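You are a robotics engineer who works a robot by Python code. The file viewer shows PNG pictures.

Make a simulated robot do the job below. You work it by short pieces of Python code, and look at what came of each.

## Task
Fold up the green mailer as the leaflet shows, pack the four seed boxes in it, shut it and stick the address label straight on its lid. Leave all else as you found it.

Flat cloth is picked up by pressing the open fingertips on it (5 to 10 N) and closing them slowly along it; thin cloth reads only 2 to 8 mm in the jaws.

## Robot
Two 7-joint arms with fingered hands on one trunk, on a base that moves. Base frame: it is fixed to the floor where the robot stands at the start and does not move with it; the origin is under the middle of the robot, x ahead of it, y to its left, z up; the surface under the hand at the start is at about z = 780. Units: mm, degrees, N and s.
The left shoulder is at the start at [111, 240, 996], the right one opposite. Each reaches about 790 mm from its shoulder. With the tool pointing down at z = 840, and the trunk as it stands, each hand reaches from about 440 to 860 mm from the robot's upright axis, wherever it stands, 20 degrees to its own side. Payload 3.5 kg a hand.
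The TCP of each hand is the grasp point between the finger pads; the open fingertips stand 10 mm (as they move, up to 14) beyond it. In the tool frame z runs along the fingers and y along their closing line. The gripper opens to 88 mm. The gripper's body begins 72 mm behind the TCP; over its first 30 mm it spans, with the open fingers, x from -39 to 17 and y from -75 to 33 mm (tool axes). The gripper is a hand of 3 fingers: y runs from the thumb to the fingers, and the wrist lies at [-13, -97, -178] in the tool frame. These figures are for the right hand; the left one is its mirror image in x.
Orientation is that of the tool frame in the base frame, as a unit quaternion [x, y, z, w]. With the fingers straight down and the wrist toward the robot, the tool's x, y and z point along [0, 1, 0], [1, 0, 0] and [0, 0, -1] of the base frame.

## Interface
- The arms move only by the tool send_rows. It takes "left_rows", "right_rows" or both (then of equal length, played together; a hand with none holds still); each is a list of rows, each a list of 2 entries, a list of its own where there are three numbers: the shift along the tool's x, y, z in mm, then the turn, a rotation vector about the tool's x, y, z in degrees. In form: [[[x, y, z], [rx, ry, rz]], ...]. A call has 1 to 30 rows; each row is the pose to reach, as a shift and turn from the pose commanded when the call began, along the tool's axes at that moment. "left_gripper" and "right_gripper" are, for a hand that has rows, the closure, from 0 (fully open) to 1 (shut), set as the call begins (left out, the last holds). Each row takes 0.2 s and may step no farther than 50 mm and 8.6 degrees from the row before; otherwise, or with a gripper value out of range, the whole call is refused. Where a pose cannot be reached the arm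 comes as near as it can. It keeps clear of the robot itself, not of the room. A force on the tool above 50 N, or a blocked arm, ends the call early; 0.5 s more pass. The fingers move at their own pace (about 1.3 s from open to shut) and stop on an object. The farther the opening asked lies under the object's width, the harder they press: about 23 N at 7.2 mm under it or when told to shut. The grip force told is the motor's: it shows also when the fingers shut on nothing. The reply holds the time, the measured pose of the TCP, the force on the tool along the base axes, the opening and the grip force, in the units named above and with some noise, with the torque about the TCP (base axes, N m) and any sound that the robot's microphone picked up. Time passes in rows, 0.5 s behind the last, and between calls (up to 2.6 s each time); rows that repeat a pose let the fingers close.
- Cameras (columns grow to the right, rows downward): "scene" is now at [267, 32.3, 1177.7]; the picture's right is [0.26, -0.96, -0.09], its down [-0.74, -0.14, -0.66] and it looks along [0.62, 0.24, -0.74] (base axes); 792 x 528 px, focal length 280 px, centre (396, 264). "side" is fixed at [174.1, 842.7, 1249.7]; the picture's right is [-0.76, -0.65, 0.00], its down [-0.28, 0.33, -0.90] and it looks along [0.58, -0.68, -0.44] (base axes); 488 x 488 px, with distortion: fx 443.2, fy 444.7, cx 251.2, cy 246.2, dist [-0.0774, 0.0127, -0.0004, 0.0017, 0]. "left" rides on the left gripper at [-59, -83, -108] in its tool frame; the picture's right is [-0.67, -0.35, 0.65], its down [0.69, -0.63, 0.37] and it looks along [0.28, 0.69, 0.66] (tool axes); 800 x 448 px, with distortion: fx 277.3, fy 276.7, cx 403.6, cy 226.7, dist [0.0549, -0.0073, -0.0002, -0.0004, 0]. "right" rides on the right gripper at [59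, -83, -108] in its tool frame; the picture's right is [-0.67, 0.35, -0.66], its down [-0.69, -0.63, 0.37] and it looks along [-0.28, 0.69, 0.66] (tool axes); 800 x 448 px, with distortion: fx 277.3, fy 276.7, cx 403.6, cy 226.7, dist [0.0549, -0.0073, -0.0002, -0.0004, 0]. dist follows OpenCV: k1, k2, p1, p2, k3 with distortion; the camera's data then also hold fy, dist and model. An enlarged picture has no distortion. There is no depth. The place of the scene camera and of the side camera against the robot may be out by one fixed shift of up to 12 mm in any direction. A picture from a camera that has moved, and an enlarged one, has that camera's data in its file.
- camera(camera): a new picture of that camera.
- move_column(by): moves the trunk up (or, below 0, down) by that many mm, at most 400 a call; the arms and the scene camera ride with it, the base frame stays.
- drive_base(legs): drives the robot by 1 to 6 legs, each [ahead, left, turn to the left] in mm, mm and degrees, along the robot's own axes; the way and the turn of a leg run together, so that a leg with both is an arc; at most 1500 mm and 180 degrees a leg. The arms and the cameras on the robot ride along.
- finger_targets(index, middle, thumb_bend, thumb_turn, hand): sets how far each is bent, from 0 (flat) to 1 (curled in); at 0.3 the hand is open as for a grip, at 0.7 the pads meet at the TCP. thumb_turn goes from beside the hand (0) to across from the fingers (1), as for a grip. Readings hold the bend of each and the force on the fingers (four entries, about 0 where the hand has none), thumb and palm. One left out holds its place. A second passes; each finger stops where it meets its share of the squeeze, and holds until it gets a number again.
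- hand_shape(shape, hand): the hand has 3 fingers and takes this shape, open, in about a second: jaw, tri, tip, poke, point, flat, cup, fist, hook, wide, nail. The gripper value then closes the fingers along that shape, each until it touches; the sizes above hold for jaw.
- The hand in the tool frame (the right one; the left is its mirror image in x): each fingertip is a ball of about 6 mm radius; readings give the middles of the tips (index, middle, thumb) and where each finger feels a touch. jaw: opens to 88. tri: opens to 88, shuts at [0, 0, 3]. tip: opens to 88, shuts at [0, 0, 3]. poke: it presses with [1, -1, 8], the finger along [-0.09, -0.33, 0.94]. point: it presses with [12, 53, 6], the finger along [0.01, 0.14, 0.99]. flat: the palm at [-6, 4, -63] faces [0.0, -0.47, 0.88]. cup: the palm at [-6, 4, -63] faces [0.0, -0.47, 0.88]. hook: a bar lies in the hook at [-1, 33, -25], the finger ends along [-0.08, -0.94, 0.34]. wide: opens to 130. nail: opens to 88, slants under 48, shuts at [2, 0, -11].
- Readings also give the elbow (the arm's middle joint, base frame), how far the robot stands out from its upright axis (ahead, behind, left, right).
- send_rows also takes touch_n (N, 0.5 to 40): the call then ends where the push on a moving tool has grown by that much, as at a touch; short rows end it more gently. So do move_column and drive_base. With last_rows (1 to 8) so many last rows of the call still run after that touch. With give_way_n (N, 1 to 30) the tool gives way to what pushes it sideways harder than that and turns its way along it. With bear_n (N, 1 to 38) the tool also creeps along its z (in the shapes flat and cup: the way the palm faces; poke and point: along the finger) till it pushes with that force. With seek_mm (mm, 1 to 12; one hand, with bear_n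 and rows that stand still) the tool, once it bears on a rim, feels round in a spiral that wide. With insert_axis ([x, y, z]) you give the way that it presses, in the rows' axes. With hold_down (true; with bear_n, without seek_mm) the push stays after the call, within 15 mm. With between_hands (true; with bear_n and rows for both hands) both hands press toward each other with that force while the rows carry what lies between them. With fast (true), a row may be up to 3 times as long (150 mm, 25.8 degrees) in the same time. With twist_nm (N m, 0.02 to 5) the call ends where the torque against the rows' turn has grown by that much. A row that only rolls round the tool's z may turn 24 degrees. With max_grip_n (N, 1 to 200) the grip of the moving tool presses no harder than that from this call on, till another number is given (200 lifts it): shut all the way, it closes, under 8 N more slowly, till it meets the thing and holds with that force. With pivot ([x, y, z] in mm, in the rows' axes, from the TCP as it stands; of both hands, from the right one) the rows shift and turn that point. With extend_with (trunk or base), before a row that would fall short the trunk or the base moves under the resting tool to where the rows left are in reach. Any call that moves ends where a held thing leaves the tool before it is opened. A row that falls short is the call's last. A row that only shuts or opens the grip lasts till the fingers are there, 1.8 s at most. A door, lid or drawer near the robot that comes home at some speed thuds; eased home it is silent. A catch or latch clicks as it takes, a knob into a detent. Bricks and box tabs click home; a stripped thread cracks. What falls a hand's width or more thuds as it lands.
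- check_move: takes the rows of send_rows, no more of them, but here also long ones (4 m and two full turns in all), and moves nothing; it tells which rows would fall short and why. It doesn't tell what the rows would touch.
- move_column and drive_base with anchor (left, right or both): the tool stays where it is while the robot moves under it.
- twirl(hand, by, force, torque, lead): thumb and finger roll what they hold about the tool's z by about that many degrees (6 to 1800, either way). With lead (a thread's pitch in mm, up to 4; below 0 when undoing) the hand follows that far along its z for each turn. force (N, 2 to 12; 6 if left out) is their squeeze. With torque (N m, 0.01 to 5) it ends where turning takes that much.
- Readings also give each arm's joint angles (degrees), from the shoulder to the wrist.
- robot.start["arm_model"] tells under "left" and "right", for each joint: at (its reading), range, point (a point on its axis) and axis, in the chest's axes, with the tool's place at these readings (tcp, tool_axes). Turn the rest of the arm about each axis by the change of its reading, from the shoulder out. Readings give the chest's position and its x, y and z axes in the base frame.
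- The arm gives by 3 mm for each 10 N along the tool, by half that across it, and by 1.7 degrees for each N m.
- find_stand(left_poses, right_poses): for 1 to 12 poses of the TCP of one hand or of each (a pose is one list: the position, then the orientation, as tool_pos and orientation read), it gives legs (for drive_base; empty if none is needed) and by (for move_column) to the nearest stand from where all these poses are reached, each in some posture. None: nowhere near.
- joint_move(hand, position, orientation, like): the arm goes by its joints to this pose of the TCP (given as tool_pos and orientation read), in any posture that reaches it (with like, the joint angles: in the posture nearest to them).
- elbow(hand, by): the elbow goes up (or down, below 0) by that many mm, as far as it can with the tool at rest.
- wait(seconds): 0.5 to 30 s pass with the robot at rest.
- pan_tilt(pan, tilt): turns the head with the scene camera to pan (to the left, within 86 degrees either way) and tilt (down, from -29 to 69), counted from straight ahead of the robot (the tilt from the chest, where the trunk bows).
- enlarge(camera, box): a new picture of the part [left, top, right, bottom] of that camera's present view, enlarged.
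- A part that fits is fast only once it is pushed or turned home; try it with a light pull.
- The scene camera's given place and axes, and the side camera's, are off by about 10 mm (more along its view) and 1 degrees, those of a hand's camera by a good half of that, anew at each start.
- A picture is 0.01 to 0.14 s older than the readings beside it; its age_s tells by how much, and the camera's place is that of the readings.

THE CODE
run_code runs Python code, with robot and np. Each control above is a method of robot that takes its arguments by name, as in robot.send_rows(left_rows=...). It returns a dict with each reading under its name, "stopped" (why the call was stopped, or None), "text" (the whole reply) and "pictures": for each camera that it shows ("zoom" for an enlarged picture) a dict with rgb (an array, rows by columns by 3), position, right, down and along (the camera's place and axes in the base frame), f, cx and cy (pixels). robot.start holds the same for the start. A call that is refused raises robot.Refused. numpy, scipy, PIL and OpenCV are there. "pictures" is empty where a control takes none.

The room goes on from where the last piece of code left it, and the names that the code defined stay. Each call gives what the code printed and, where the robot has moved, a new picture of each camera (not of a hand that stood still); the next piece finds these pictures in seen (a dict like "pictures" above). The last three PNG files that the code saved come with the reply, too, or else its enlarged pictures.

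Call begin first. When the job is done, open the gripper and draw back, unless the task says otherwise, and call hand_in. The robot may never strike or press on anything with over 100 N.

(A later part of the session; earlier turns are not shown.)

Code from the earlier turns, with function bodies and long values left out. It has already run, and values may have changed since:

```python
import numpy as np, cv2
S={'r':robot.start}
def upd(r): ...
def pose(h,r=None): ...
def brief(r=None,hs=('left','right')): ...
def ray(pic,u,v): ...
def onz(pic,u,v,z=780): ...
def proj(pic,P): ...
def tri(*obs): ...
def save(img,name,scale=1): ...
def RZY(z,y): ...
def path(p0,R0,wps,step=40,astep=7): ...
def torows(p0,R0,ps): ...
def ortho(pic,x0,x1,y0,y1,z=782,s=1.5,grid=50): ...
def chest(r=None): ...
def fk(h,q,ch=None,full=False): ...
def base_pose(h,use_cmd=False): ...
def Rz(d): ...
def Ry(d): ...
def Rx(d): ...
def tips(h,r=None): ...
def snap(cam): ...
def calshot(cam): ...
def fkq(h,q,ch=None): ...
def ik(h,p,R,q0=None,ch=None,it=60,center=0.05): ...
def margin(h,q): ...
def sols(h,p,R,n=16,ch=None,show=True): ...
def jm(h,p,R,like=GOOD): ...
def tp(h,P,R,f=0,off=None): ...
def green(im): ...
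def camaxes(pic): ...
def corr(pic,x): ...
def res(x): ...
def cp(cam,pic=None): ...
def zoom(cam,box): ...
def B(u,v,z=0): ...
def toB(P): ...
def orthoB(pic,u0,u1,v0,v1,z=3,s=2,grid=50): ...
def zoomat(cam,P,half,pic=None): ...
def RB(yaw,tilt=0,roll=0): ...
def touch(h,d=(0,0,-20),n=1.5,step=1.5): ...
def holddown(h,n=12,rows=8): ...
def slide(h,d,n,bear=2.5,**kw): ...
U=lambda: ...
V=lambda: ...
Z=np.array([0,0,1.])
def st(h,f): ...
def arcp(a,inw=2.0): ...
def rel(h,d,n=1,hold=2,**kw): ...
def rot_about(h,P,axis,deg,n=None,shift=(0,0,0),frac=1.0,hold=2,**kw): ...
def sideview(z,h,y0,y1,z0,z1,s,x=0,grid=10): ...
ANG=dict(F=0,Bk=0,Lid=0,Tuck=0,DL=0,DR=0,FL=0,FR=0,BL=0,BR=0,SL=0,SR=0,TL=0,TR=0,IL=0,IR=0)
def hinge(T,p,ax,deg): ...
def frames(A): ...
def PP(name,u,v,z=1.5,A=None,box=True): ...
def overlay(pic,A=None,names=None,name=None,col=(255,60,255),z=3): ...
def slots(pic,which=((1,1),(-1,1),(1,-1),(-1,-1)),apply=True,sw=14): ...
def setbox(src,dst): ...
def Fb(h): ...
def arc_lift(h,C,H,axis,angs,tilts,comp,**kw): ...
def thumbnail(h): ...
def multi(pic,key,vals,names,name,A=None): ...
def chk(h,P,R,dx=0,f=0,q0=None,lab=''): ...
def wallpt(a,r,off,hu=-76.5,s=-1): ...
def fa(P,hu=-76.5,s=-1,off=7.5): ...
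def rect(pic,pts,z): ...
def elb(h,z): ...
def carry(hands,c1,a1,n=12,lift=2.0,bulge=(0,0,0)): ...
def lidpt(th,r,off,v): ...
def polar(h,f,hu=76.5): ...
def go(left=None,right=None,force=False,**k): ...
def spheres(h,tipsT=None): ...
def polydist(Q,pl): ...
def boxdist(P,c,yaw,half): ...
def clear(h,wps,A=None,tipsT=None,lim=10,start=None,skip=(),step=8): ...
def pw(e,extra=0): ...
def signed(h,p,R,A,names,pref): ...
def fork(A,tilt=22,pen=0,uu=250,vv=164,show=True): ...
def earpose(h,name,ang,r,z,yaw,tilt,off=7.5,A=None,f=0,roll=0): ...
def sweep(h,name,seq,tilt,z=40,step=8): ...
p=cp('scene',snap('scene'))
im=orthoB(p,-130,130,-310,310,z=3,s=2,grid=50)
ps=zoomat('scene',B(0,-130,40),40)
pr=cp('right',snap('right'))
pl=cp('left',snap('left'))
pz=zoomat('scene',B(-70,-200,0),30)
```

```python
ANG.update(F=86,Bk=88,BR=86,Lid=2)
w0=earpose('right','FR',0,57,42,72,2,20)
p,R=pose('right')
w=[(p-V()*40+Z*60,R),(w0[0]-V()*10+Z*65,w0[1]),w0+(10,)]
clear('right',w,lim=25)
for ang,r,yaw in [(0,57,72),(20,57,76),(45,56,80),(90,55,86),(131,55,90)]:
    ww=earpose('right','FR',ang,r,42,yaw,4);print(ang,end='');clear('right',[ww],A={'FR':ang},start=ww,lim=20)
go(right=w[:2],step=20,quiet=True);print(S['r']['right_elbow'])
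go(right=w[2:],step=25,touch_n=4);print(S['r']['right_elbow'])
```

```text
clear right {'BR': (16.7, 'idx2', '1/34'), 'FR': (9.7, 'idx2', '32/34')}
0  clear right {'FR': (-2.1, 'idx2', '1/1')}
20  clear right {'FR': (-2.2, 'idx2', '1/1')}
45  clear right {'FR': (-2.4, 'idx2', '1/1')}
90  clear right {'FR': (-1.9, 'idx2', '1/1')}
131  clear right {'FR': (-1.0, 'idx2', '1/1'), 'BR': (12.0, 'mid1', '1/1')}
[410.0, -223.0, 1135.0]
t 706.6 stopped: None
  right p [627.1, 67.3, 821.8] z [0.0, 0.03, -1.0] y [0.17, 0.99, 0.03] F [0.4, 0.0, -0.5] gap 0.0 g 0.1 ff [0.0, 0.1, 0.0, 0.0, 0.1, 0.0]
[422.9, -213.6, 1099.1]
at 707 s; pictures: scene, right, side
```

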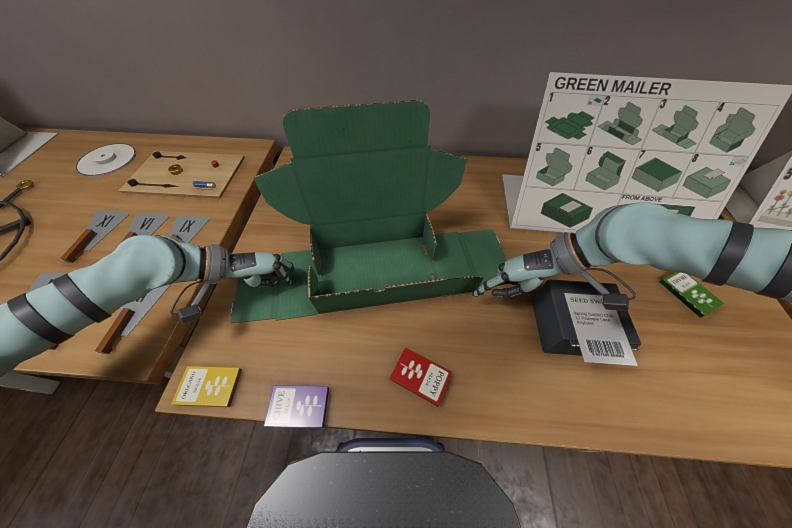

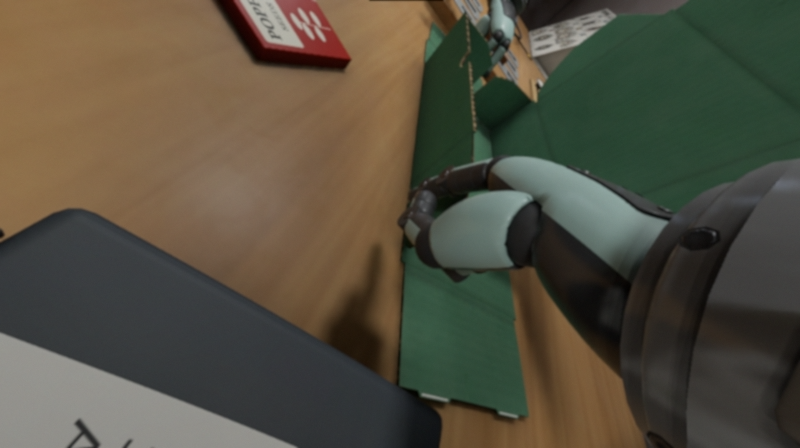

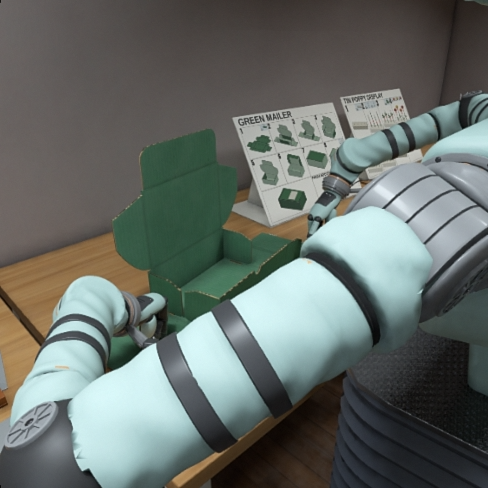

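```python
ok=sweep('right','FR',[(10,57,74),(28,57,77),(45,56,80)],6,z=40)
ps=zoomat('scene',B(0,0,30),75);slots(ps,which=((1,1),(1,-1)),sw=14)
ok=ok and sweep('right','FR',[(60,55,82),(75,55,84),(90,55,86),(105,55,88),(118,55,89),(130,55,90)],9,z=38)
ps=zoomat('scene',B(0,0,30),75);slots(ps,which=((1,1),(1,-1)),sw=14)
ps=zoomat('scene',B(-30,-130,50),45);multi(ps,'FR',[121,131,141],['FR'],'a.png')
if ok:
    go(right=[earpose('right','FR',105,55,38,88,9),earpose('right','FR',70,58,38,84,9)],step=4,hold=3,quiet=True);st('right',0)
    ps=zoomat('scene',B(0,0,30),75);slots(ps,which=((1,1),(1,-1)),sw=14)
    ps=zoomat('scene',B(-10,-130,50),45);multi(ps,['FR','BR'],[80,90,100],['FR','BR'],'b.png')
st('left',0);print(S['r']['right_elbow'])
```

```text
right tip [ -78.  -174.1   39.7] tcp [ -80.9 -227.8   34.2] F [-0.3  0.1 -0.3] ff [0.6, 0.0, 0.0, 0.0, 0.0, 0.0] [[7.0, 54.6, -13.8], None, None] None
right tip [ -60.3 -174.7   42.9] tcp [ -59.3 -226.5   38.3] F [-0.8 -0.2 -0.7] ff [1.1, 0.1, 0.1, 0.0, 0.0, 0.0] [[8.7, 56.8, 3.5], None, None] None
right tip [ -43.6 -158.6   44.8] tcp [ -41.8 -213.7   38.1] F [-0.8 -0.7 -0.4] ff [1.3, 0.1, 0.1, 0.0, 0.0, 0.1] [[9.4, 59.1, 3.3], None, None] None
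(1, 1) 0.71 [ 0.  -0.7]; (1, -1) 0.97 [0. 1.]; 
box [698.8 308.6 779. ] 8.51 moved [0.  0.2 0. ] 0.0
right tip [ -35.5 -152.2   40.5] tcp [ -30.6 -204.6   33.3] F [-0.7 -0.7  0.7] ff [1.0, 0.0, 0.0, 0.1, 0.0, 0.0] [[9.4, 58.4, 4.2], None, None] None
right tip [ -25.7 -137.8   44.5] tcp [ -20.8 -191.2   37. ] F [ 0.1 -1.5 -0.8] ff [0.9, 0.1, 0.0, 0.0, 0.1, 0.0] [[8.4, 59.1, 3.5], None, None] None
right tip [ -26.1 -124.6   43.5] tcp [ -18.2 -178.5   34.9] F [-0.2 -1.3  0.7] ff [0.9, 0.0, 0.0, 0.1, 0.1, 0.0] [[8.2, 59.3, 3.9], None, None] None
right tip [ -25.7 -110.7   42.7] tcp [ -15.4 -163.4   35.4] F [ 0.3 -0.7  0.5] ff [0.9, 0.0, 0.0, 0.1, 0.0, 0.1] [[15.7, 55.7, 5.1], None, None] None
right tip [-26.1 -97.1  41.4] tcp [ -14.9 -149.6   34.1] F [-0.7 -2.3 -0.4] ff [1.0, 0.0, 0.1, 0.0, 0.1, 0.0] [[16.1, 56.4, 4.4], None, None] None
right tip [-30.2 -88.9  43.3] tcp [ -19.  -141.3   34.8] F [ 0.1 -0.5  0.8] ff [1.2, 0.0, 0.0, 0.0, 0.1, 0.0] [[14.6, 58.5, 3.5], None, None] None
(1, 1) 0.72 [ 0.  -0.7]; (1, -1) 0.79 [0.3 0.7]; 
box [699.  308.6 779. ] 8.59 moved [ 0.2 -0.1  0. ] 0.08
right tip [ -30.1 -146.5   45.1] tcp [ -23.5 -199.6   35.9] F [ 0.2 -0.3 -0.5] ff [0.1, 0.0, 0.0, 0.1, 0.0, 0.0] None None
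(1, 1) 0.71 [ 0.  -0.7]; (1, -1) 0.97 [-0.3  0.7]; 
box [698.8 308.6 779. ] 8.51 moved [-0.2  0.1  0. ] -0.08
left tip [ -3.7 174.5   8. ] tcp [ -2.9 178.8   9.8] F [-0.5 -1.2 18.5] ff [18.6, 0.0, 0.1, 0.0, 0.0, 0.0] [[-3.0, 7.2, 8.7], None, None] None
[486.1, -162.2, 1047.3]
at 719 s; pictures: scene, right, side, a.png, b.png
```

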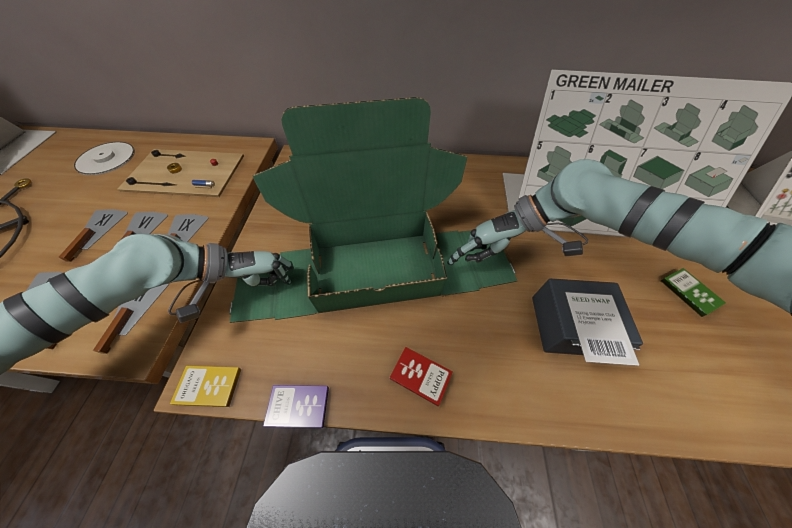

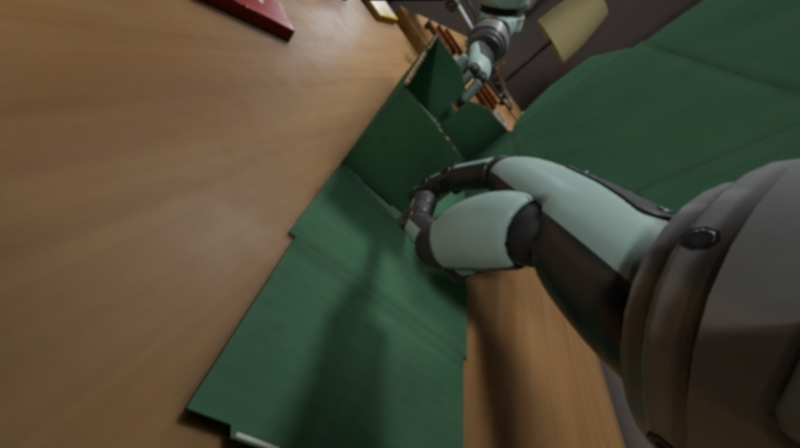

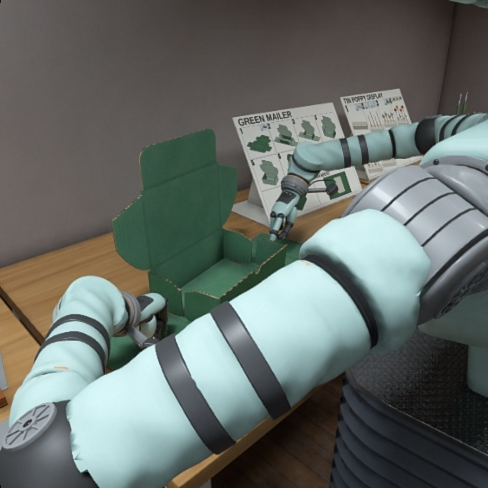

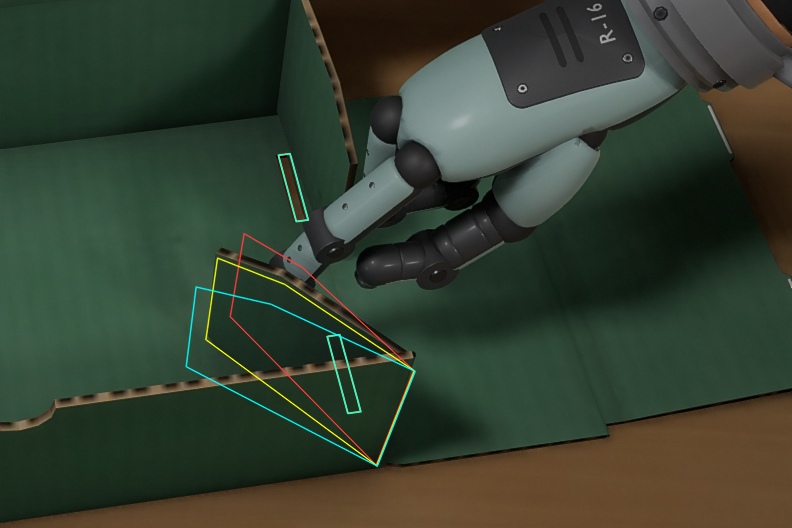

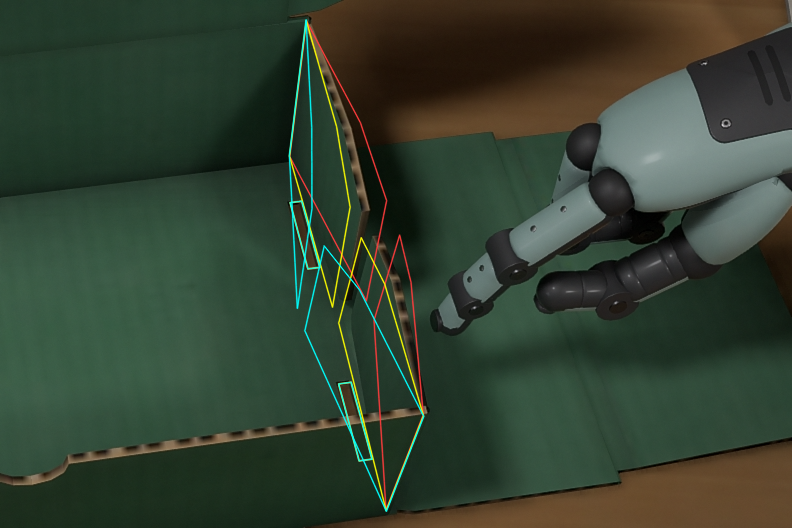

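```python
ANG.update(FR=86,BR=86,F=87)
p,R=pose('right')
w=[(p-V()*25+Z*50,R),(B(-10,-255,130),RB(78,5))]
clear('right',w,lim=25)
go(right=w,step=20,quiet=True)
thumbnail('right')
print(S['r']['right_bend'])
for yaw,tilt in [(85,7),(75,7),(65,7),(75,15)]:
    R=RB(yaw,tilt);w=tp('right',B(0,-295,7),R,2);print(yaw,tilt,toB(w[0]),end='');clear('right',[w],start=w,lim=25);chk('right',B(0,-295,7),R,f=2)
pz=zoomat('side',[870,-150,930],75);save(pz['rgb'],'a.png',2)
```

```text
clear right {'FR': (21.0, 'idx2', '1/14')}
[[5.4, -2.8, -25.3], [-6.8, -2.4, -40.1], [-0.2, -29.1, -11.5]]
[0.84, 0.93, 0.38, 1.0]
85 7 [   2.4 -264.8   -0.9]  clear right {'IR': (8.9, 'th3', '1/1'), 'table': (0.5, 'th3', '1/1')}
 [  50.   41.  -22.   64.  125. -104.  -49.] err 0 mg 39 elb [ 476. -109.  946.] wr [760. -70. 943.] cam [687. -52. 875.]
75 7 [   7.6 -265.7   -0.9]  clear right {'IR': (8.9, 'th3', '1/1'), 'table': (0.5, 'th3', '1/1'), 'disp': (21.6, 'cam', '1/1')}
 [ 47.  43. -23.  69. 120. -94. -44.] err 0 mg 44 elb [ 462. -122.  941.] wr [745. -71. 943.] cam [676. -41. 875.]
65 7 [  12.6 -267.5   -0.9]  clear right {'IR': (8.9, 'th3', '1/1'), 'table': (0.5, 'th3', '1/1'), 'disp': (12.8, 'cam', '1/1')}
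 [ 45.  46. -25.  75. 115. -83. -38.] err 0 mg 49 elb [ 450. -136.  943.] wr [730. -71. 943.] cam [667. -29. 875.]
75 15 [   7.9 -264.9    3.4]  clear right {'IR': (8.9, 'th3', '1/1'), 'table': (0.5, 'th3', '1/1'), 'disp': (15.2, 'cam', '1/1')}
 [ 45.  39. -14.  66. 123. -99. -47.] err 0 mg 41 elb [ 456. -111.  925.] wr [743. -92. 929.] cam [675. -53. 865.]
at 726 s; pictures: scene, right, side, a.png
```

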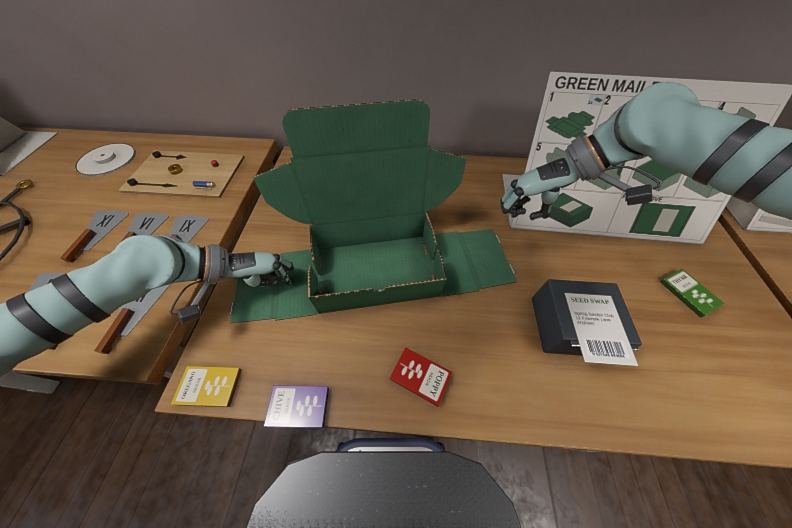

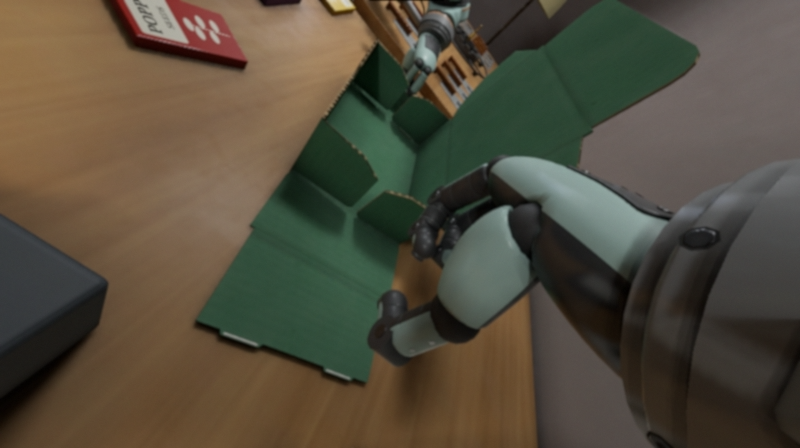

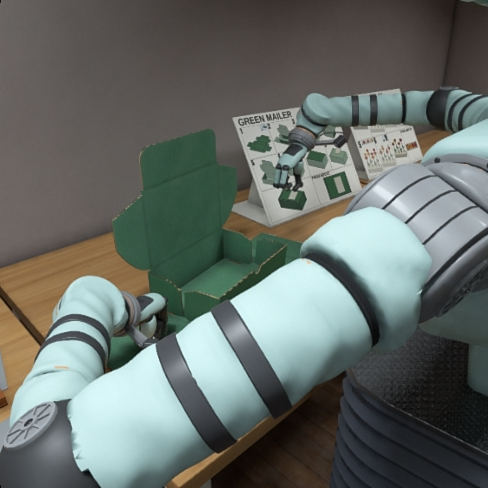

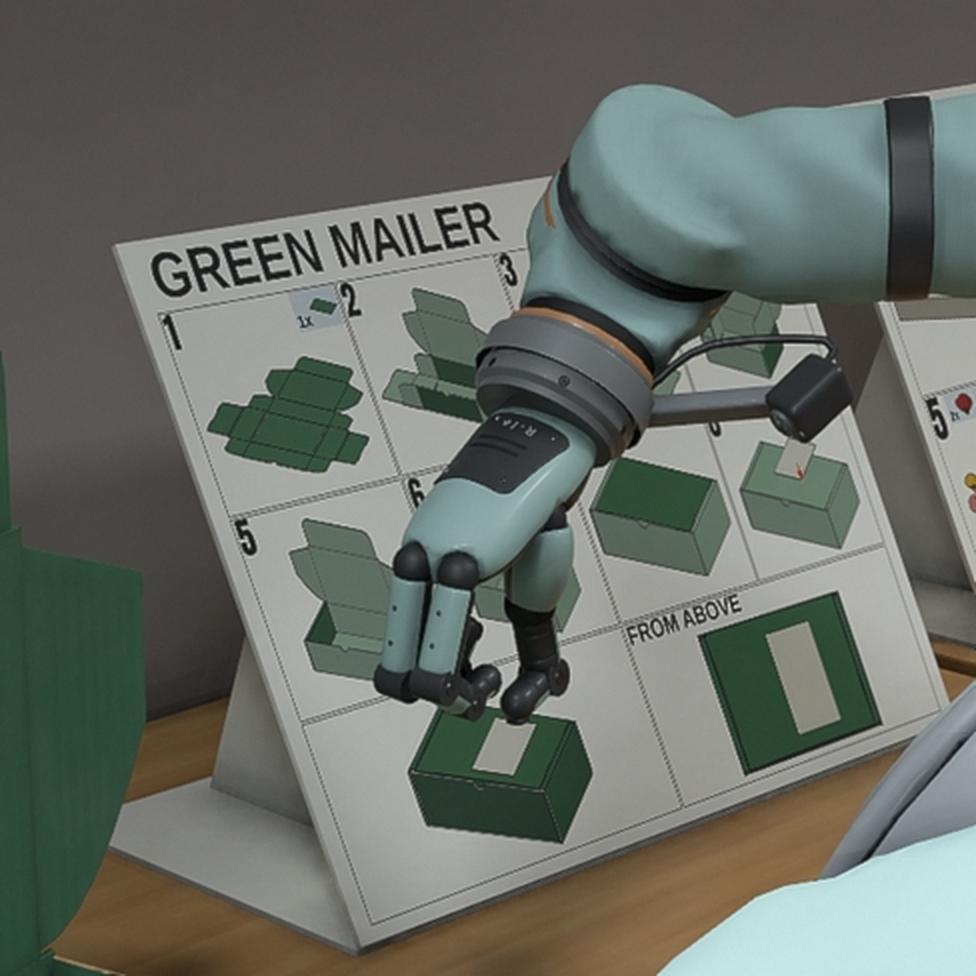

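```python
RN=RB(82,9)
w0=tp('right',B(0,-296,7),RN,2)
w=[(w0[0]+Z*60,RN),(w0[0]+Z*12,RN,12)]
clear('right',w,lim=25)
go(right=w[:1],step=20,quiet=True);elb('right',1060)
go(right=w[1:],step=20,touch_n=4);elb('right',1020);print(S['r']['right_elbow'])
touch('right',(0,0,-22),1.5);st('right',2)
pr=zoomat('right',B(0,-280,3),70);overlay(pr,name='a.png',names=['IR'])
```

```text
clear right {'IR': (16.4, 'th3', '16/16'), 'table': (12.5, 'th3', '16/16')}
t 729.8 stopped: None
  right p [742.4, 45.1, 792.3] z [-0.0, 0.15, -0.99] y [-0.01, 0.99, 0.15] F [0.4, -0.4, -0.8] gap 29.4 g 0.1 ff [0.0, 0.0, 0.0, 0.0, 0.0, 0.0]
[486.1, -153.3, 1025.5]
t 732.4 stopped: stopped in row 11 (right hand): the force on the tool changed by as much as was asked; the commanded pose now lies on the row's line, as far along as the tool got
  right p [742.2, 44.4, 779.4] z [-0.0, 0.15, -0.99] y [-0.01, 0.99, 0.15] F [0.7, -0.2, 0.9] gap 29.2 g 0.6 ff [0.0, 0.0, 0.1, 0.0, 0.8, 0.1]
    right off target [-0.2 -0.7  9.1] 0.2 deg; joints [61.2, 56.1, -57.7, 66.3, 146.3, -78.2, -63.8]
right tip [  -0.3 -298.     7.4] tcp [   3.8 -267.7    0.4] F [ 0.7 -0.3  0.9] ff [0.0, 0.0, 0.1, 0.0, 0.8, 0.1] [None, None, [-1.6, -25.4, -3.1]] stopped in row 11 (right hand): the force on the tool change
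at 732 s; pictures: scene, right, side, a.png
```

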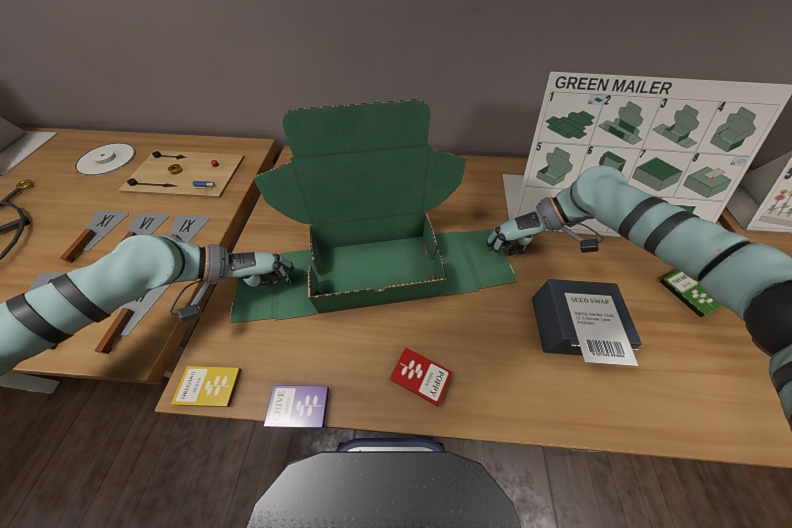

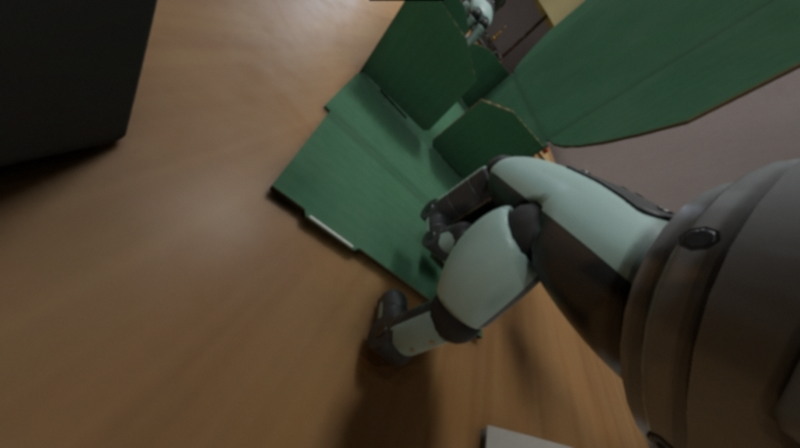

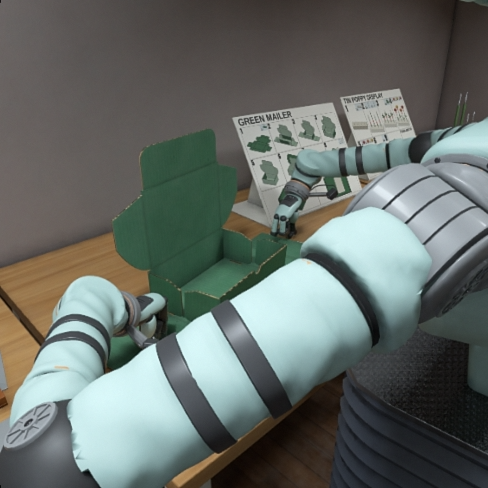

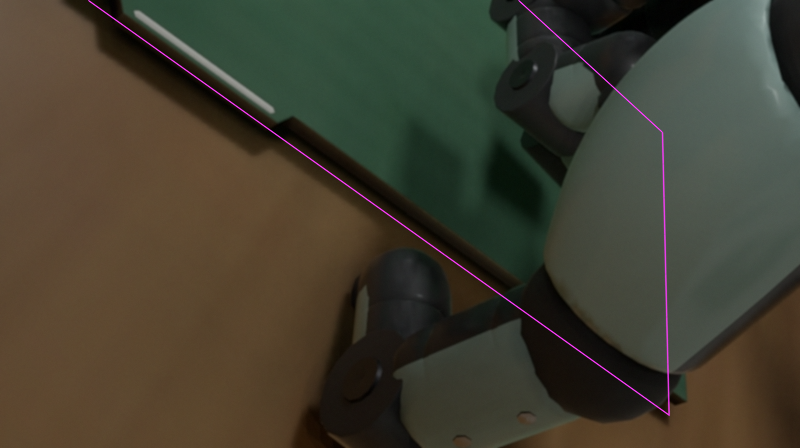

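```python
rel('right',[0,9,0],4,bear_n=1.5);st('right',2)
for i in range(5):
    rel('right',[0,2.5,0],2,bear_n=1.5);st('right',2)
    if Fb('right')[1]<-4: break
pr=zoomat('right',B(0,-280,3),70);overlay(pr,name='a.png',names=['IR'])
```

```text
right tip [   0.3 -288.2    7.9] tcp [   4.5 -257.9    0.9] F [-1.7 -0.1  0.7] ff [0.0, 0.0, 0.1, 0.0, 0.7, 0.0] [None, None, [-2.5, -24.7, -4.1]] None
right tip [   0.9 -285.8    8. ] tcp [   5.  -255.6    1. ] F [-0.2 -0.8  1.1] ff [0.0, 0.0, 0.0, 0.0, 1.2, 0.1] [None, None, [-1.0, -25.4, -5.5]] None
right tip [   1.2 -284.2    8.9] tcp [   5.4 -253.9    1.9] F [ 0.2 -2.7  1.7] ff [0.1, 0.0, 0.1, 0.1, 2.9, 0.1] [None, None, [0.3, -25.0, -7.1]] None
right tip [  -0.7 -282.9    7.6] tcp [   3.9 -252.8    1.4] F [ 1.3 -6.3  2.5] ff [0.0, 0.1, 0.1, 0.0, 6.7, 0.0] [None, None, [0.9, -26.4, -6.0]] None
at 737 s; pictures: scene, right, side, a.png
```

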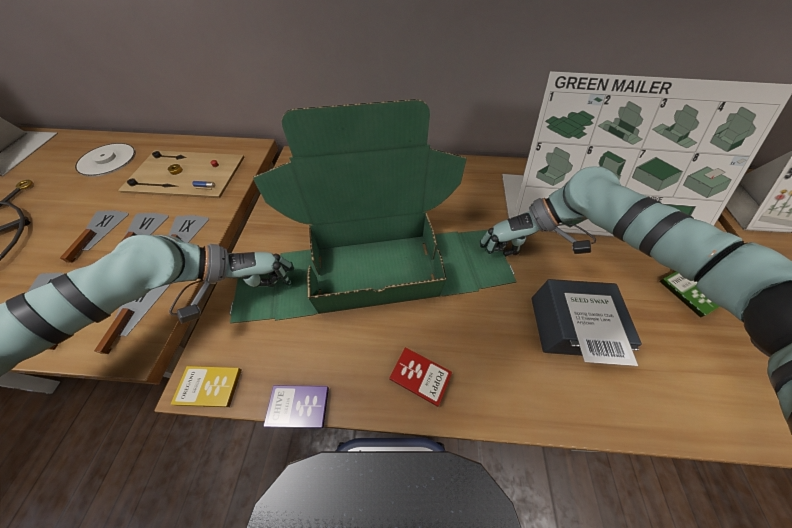

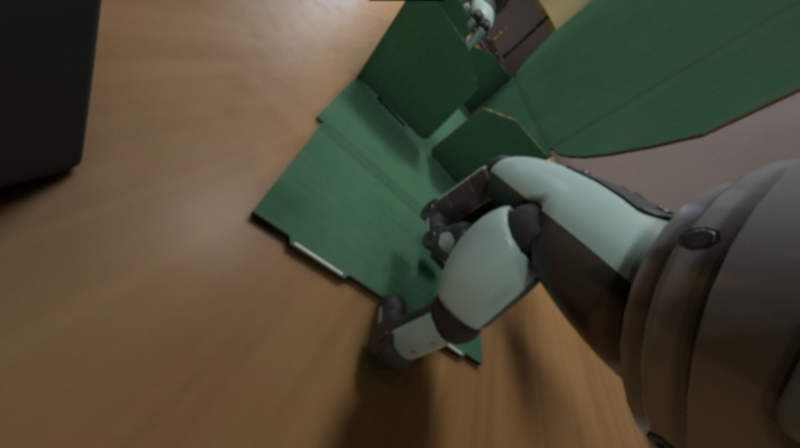

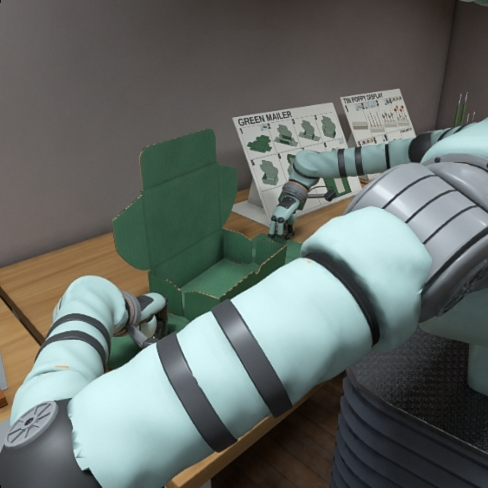

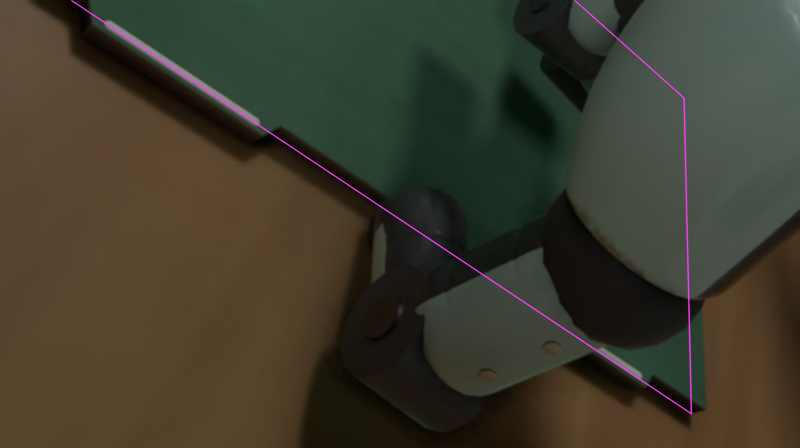

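```python
for d in ([0,1.0,3],[0,1.0,4],[0,1,5]):
    rel('right',d,3);st('right',2)
pr=zoomat('right',B(0,-280,10),90);overlay(pr,name='a.png',names=['IR'])
```

```text
right tip [  -0.2 -284.4    9.5] tcp [   4.3 -251.8    2.7] F [-0.7 -6.1  0.5] ff [0.1, 0.0, 0.1, 0.0, 5.6, 0.0] [None, None, [3.3, -27.2, -5.6]] None
right tip [  -1.  -282.8   13.9] tcp [   4.2 -251.6    8.5] F [ 0.6 -6.5  0.7] ff [0.0, 0.1, 0.1, 0.1, 6.9, 0.0] [None, None, [2.8, -29.0, -4.9]] None
right tip [  -1.8 -283.3   18.2] tcp [   3.4 -252.1   12.8] F [ 1.4 -6.9  0.8] ff [0.1, 0.0, 0.0, 0.1, 7.1, 0.1] [None, None, [2.7, -29.4, -5.0]] None
at 741 s; pictures: scene, right, side, a.png
```

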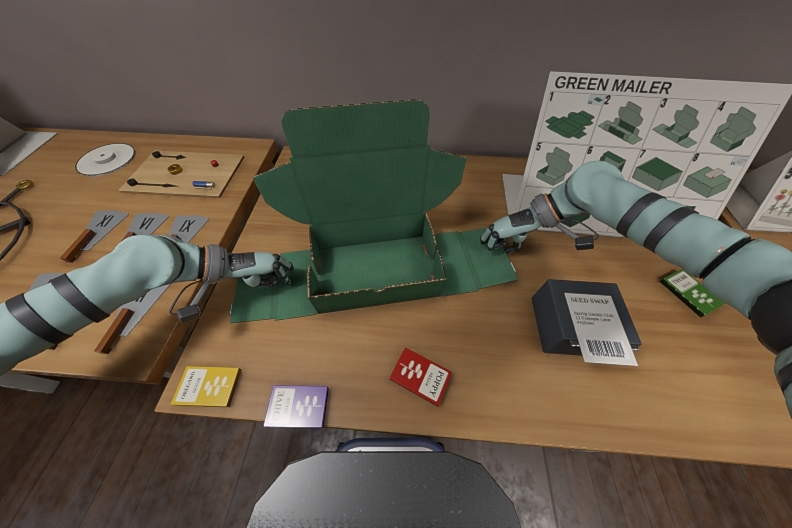

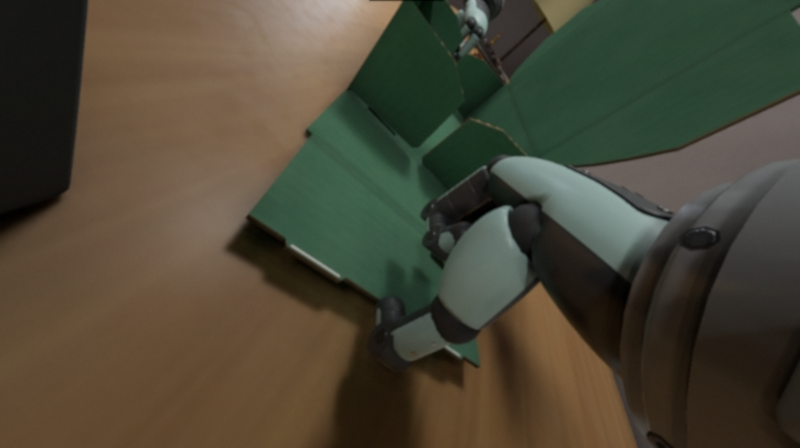

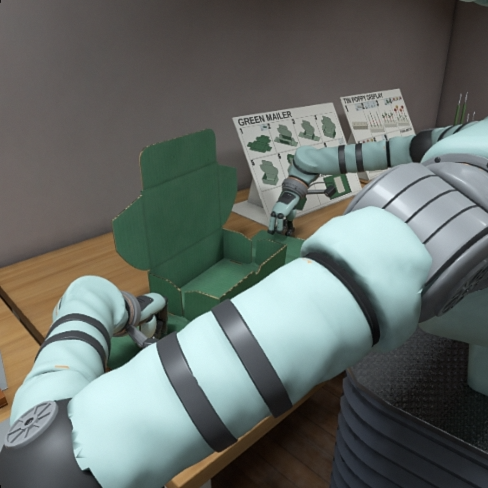

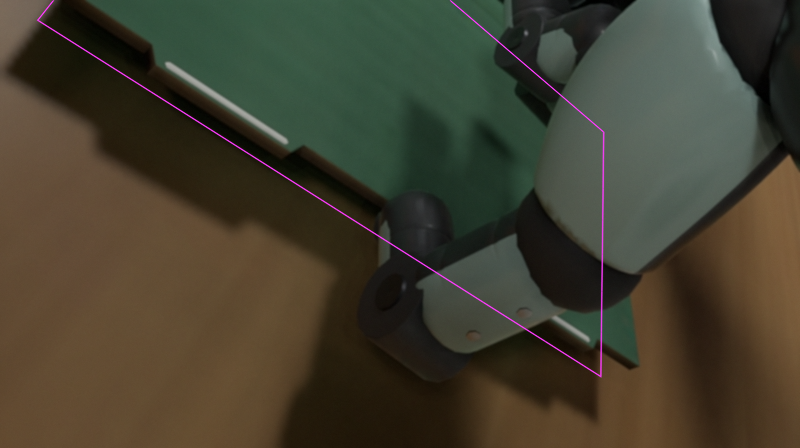

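```python
def sidearc(h,deg,dr=0,frac=0.4):
    s=1 if h=='left' else -1
    P=B(0,121*s,1.5);p,R=pose(h);ref=p+R.apply(S['r'][h+'_touch'][2]) if S['r'].get(h+'_touch') and S['r'][h+'_touch'][2] is not None else tips(h)[2]
    d=ref-P;d-=U()*(d@U());r=np.linalg.norm(d)
    rot_about(h,P,U()*s,deg,n=max(2,int(deg/2)),shift=d/r*dr,frac=frac,ref=ref)
    p,R=pose(h);t=S['r'].get(h+'_touch');c=toB(p+R.apply(t[2])) if t and t[2] is not None else toB(tips(h)[2])
    a=np.arctan2(c[2]-1.5,s*c[1]-121);F=Fb(h)
    print('ang',round(np.degrees(a),1),'r',round(np.hypot(c[2]-1.5,s*c[1]-121),1),'Frad',round(s*F[1]*np.cos(a)+F[2]*np.sin(a),1),'Ftan',round(-s*F[1]*np.sin(a)+F[2]*np.cos(a),1),'ff',S['r'][h+'_finger forces'],t)
    return S['r'][h+'_finger forces'][4]
for i in range(3):
    f=sidearc('right',6,dr=0.5 if S['r']['right_finger forces'][4]>6.5 else (-1.5 if S['r']['right_finger forces'][4]<4 else -0.3))
    if f<0.6: break
ps=zoomat('scene',B(0,-200,30),50);multi(ps,'SR',[10,20,30],['SR','IR'],'a.png')
```

```text
ang 9.9 r 158.0 Frad 5.8 Ftan 0.8 ff [0.0, 0.0, 0.0, 0.0, 5.3, 0.1] [None, None, [4.4, -28.2, -3.9]]
ang 16.2 r 156.9 Frad 3.3 Ftan -1.0 ff [0.0, 0.1, 0.0, 0.0, 3.8, 0.0] [None, None, [4.8, -28.2, -3.5]]
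ang 22.7 r 154.8 Frad 3.8 Ftan -1.0 ff [0.1, 0.1, 0.1, 0.0, 3.2, 0.0] [None, None, [-0.8, -27.1, -4.0]]
at 744 s; pictures: scene, right, side, a.png
```

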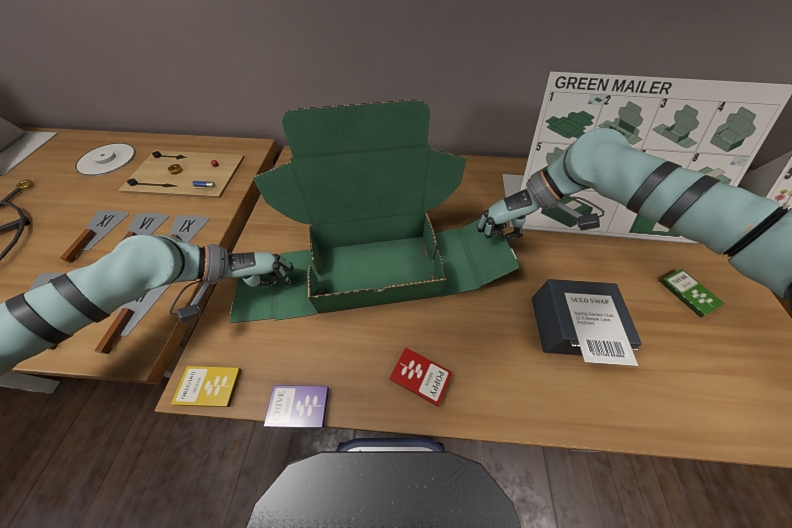

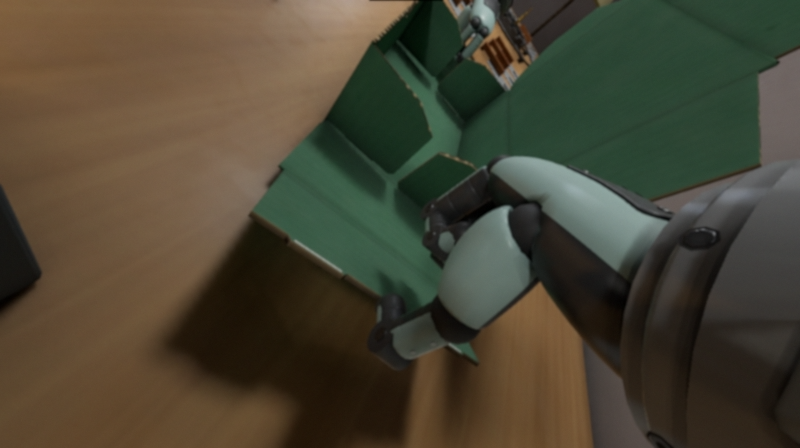

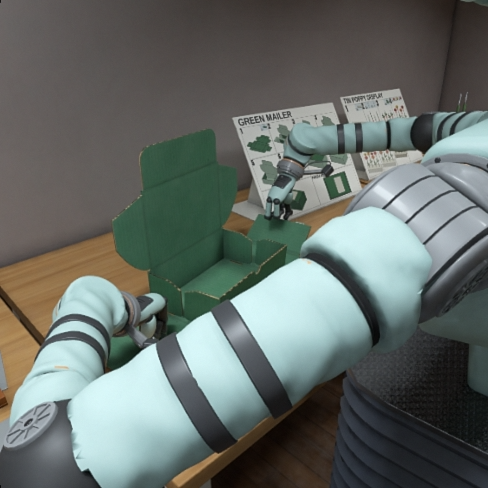

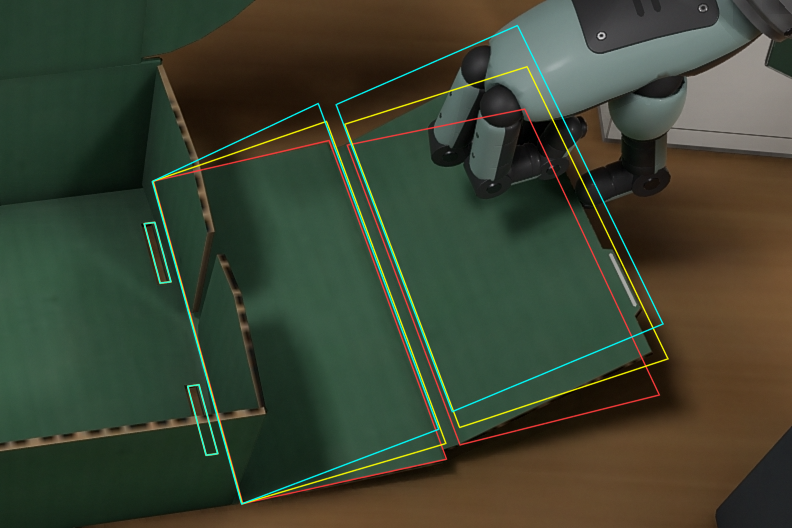

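```python
def innerarc(h,deg,D,dr=0,frac=0.2):
    s=1 if h=='left' else -1
    P=B(0,D[0]*s,D[1]);p,R=pose(h);t=S['r'].get(h+'_touch');ref=p+R.apply(t[2]) if t and t[2] is not None else tips(h)[2]
    d=ref-P;d-=U()*(d@U());r=np.linalg.norm(d)
    rot_about(h,P,U()*s,deg,n=max(2,int(deg/3)),shift=d/r*dr,frac=frac,ref=ref)
    p,R=pose(h);t=S['r'].get(h+'_touch');c=toB(p+R.apply(t[2])) if t and t[2] is not None else toB(tips(h)[2])
    print('c',c,'F',Fb(h),'ff',S['r'][h+'_finger forces'],t)
    return S['r'][h+'_finger forces'][4]
for i in range(3):
    f=innerarc('right',10,(200,13),dr=-1.5 if S['r']['right_finger forces'][4]<3.5 else -0.5)
    if f<0.6: break
ps=zoomat('scene',B(0,-200,40),50);multi(ps,'IR',[20,30,40],['SR','IR'],'a.png',A={'SR':8,'TR':30})
```

```text
c [   2.  -254.7   78.5] F [-0.5 -0.1  0.3] ff [0.0, 0.0, 0.1, 0.1, 0.1, 0.0] None
at 745 s; pictures: scene, right, side, a.png
```

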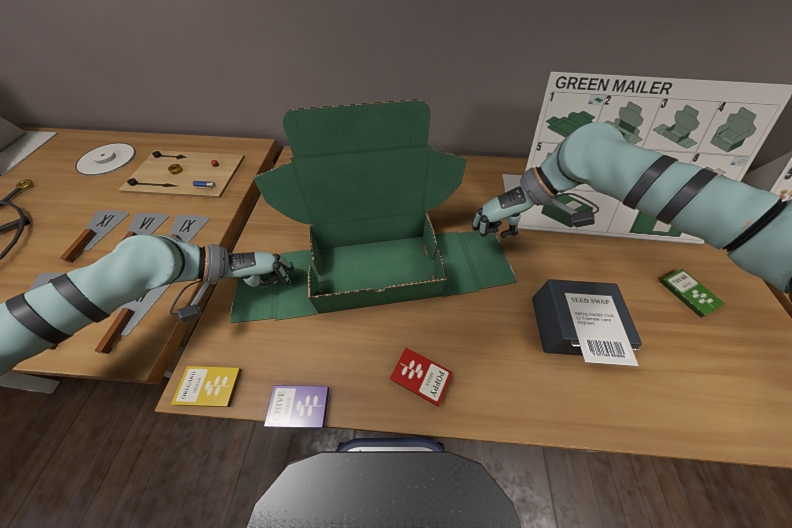

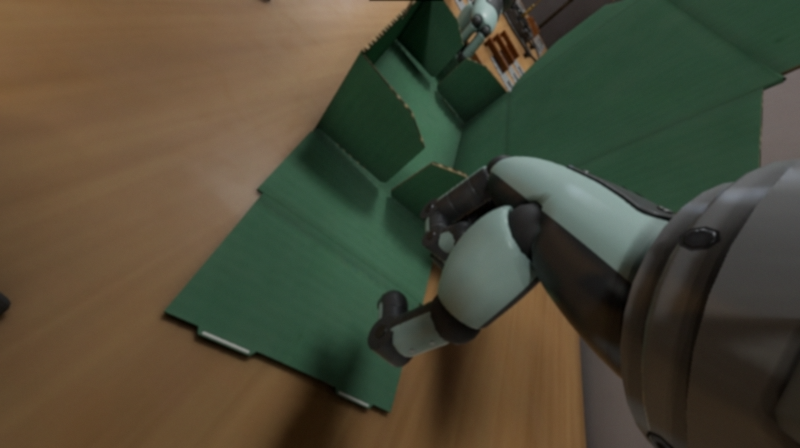

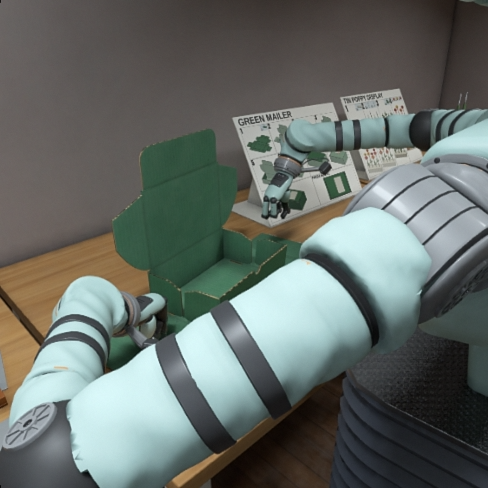

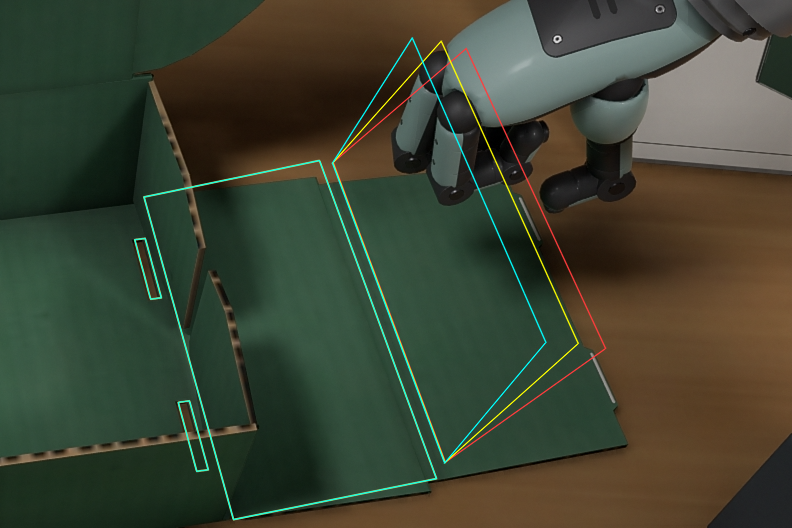

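```python
def nailin(h,RN,f=7.5):
    s=1 if h=='left' else -1
    w0=tp(h,B(0,293*s,7),RN,2)
    go(**{h:[(w0[0]+Z*55,RN)]},step=20,quiet=True)
    if h=='right': elb('right',1060)
    go(**{h:[(w0[0]+Z*8,RN,12)]},step=20,touch_n=4,quiet=True)
    touch(h,(0,0,-18),1.5);st(h,2)
    rel(h,[0,-6*s,0],3,bear_n=1.5)
    for i in range(8):
        rel(h,[0,-2*s,0],2,bear_n=1.5);st(h,2)
        if s*Fb(h)[1]>f: break
nailin('right',RB(82,11))
for d in ([0,1.2,4],[0,1.5,6]):
    rel('right',d,3);st('right',2)
print(S['r']['right_fingertips'],S['r']['right_elbow'])
```

```text
elbow right [483.7, -162.3, 1059.8] [68.4, 63.1, -66.0, 73.1, 155.4, -75.2, -63.7]
t 751.4 stopped: stopped in row 8 (right hand): the force on the tool changed by as much as was asked; the commanded pose now lies on the row's line, as far along as the tool got
  right p [742.3, 49.6, 779.9] z [-0.0, 0.19, -0.98] y [-0.01, 0.98, 0.19] F [-0.1, 0.7, 0.1] gap 29.5 g 0.1 ff [0.0, 0.0, 0.0, 0.0, 0.4, 0.0]
    right off target [-0.1 -0.3  8.6] 0.1 deg; joints [60.4, 55.6, -56.7, 65.9, 148.0, -78.5, -65.1]
right tip [   1.6 -292.8    7.1] tcp [   4.7 -262.6    0.9] F [0.  0.7 0.1] ff [0.0, 0.0, 0.0, 0.0, 0.4, 0.0] [None, None, [-3.2, -31.8, -5.0]] stopped in row 8 (right hand): the force on the tool changed
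right tip [   0.4 -285.     8.5] tcp [   3.5 -254.9    2.3] F [ 0.1 -1.4  0.4] ff [0.0, 0.0, 0.1, 0.0, 1.9, 0.0] [None, None, [-1.5, -28.2, -6.7]] None
right tip [  -0.6 -285.7    7.1] tcp [   3.9 -253.7    2.1] F [-0.  -2.8  1.4] ff [0.1, 0.1, 0.0, 0.1, 4.0, 0.0] [None, None, [1.6, -27.2, -6.3]] None
right tip [  -0.8 -284.5    8.5] tcp [   3.7 -252.5    3.5] F [-0.3 -5.7  0.7] ff [0.0, 0.0, 0.0, 0.0, 6.1, 0.0] [None, None, [0.9, -27.3, -5.8]] None
right tip [   1.4 -283.6    8.5] tcp [   5.3 -250.8    3.2] F [-0. -7.  0.] ff [0.0, 0.0, 0.1, 0.0, 7.0, 0.0] [None, None, [2.2, -27.9, -5.0]] None
right tip [  -1.1 -283.9    7.5] tcp [   3.6 -250.9    3.8] F [ 0.  -8.7  1.7] ff [0.1, 0.0, 0.0, 0.1, 9.8, 0.1] [None, None, [3.0, -28.6, -5.2]] None
right tip [  -1.9 -282.7   10.1] tcp [   2.8 -249.8    6.4] F [  0.7 -10.7   0. ] ff [0.1, 0.0, 0.1, 0.0, 10.7, 0.0] [None, None, [3.0, -30.6, -4.2]] None
right tip [  -0.2 -282.9   17.8] tcp [   4.5 -247.6   14.2] F [ -0.9 -10.5   1.6] ff [0.1, 0.0, 0.0, 0.1, 11.2, 0.0] [None, None, [2.7, -32.0, -3.1]] None
[[4.2, -4.7, -49.4], [-6.8, -2.4, -40.1], [-0.2, -34.3, -10.2]] [487.0, -149.3, 1017.7]
at 760 s; pictures: scene, right, side
```

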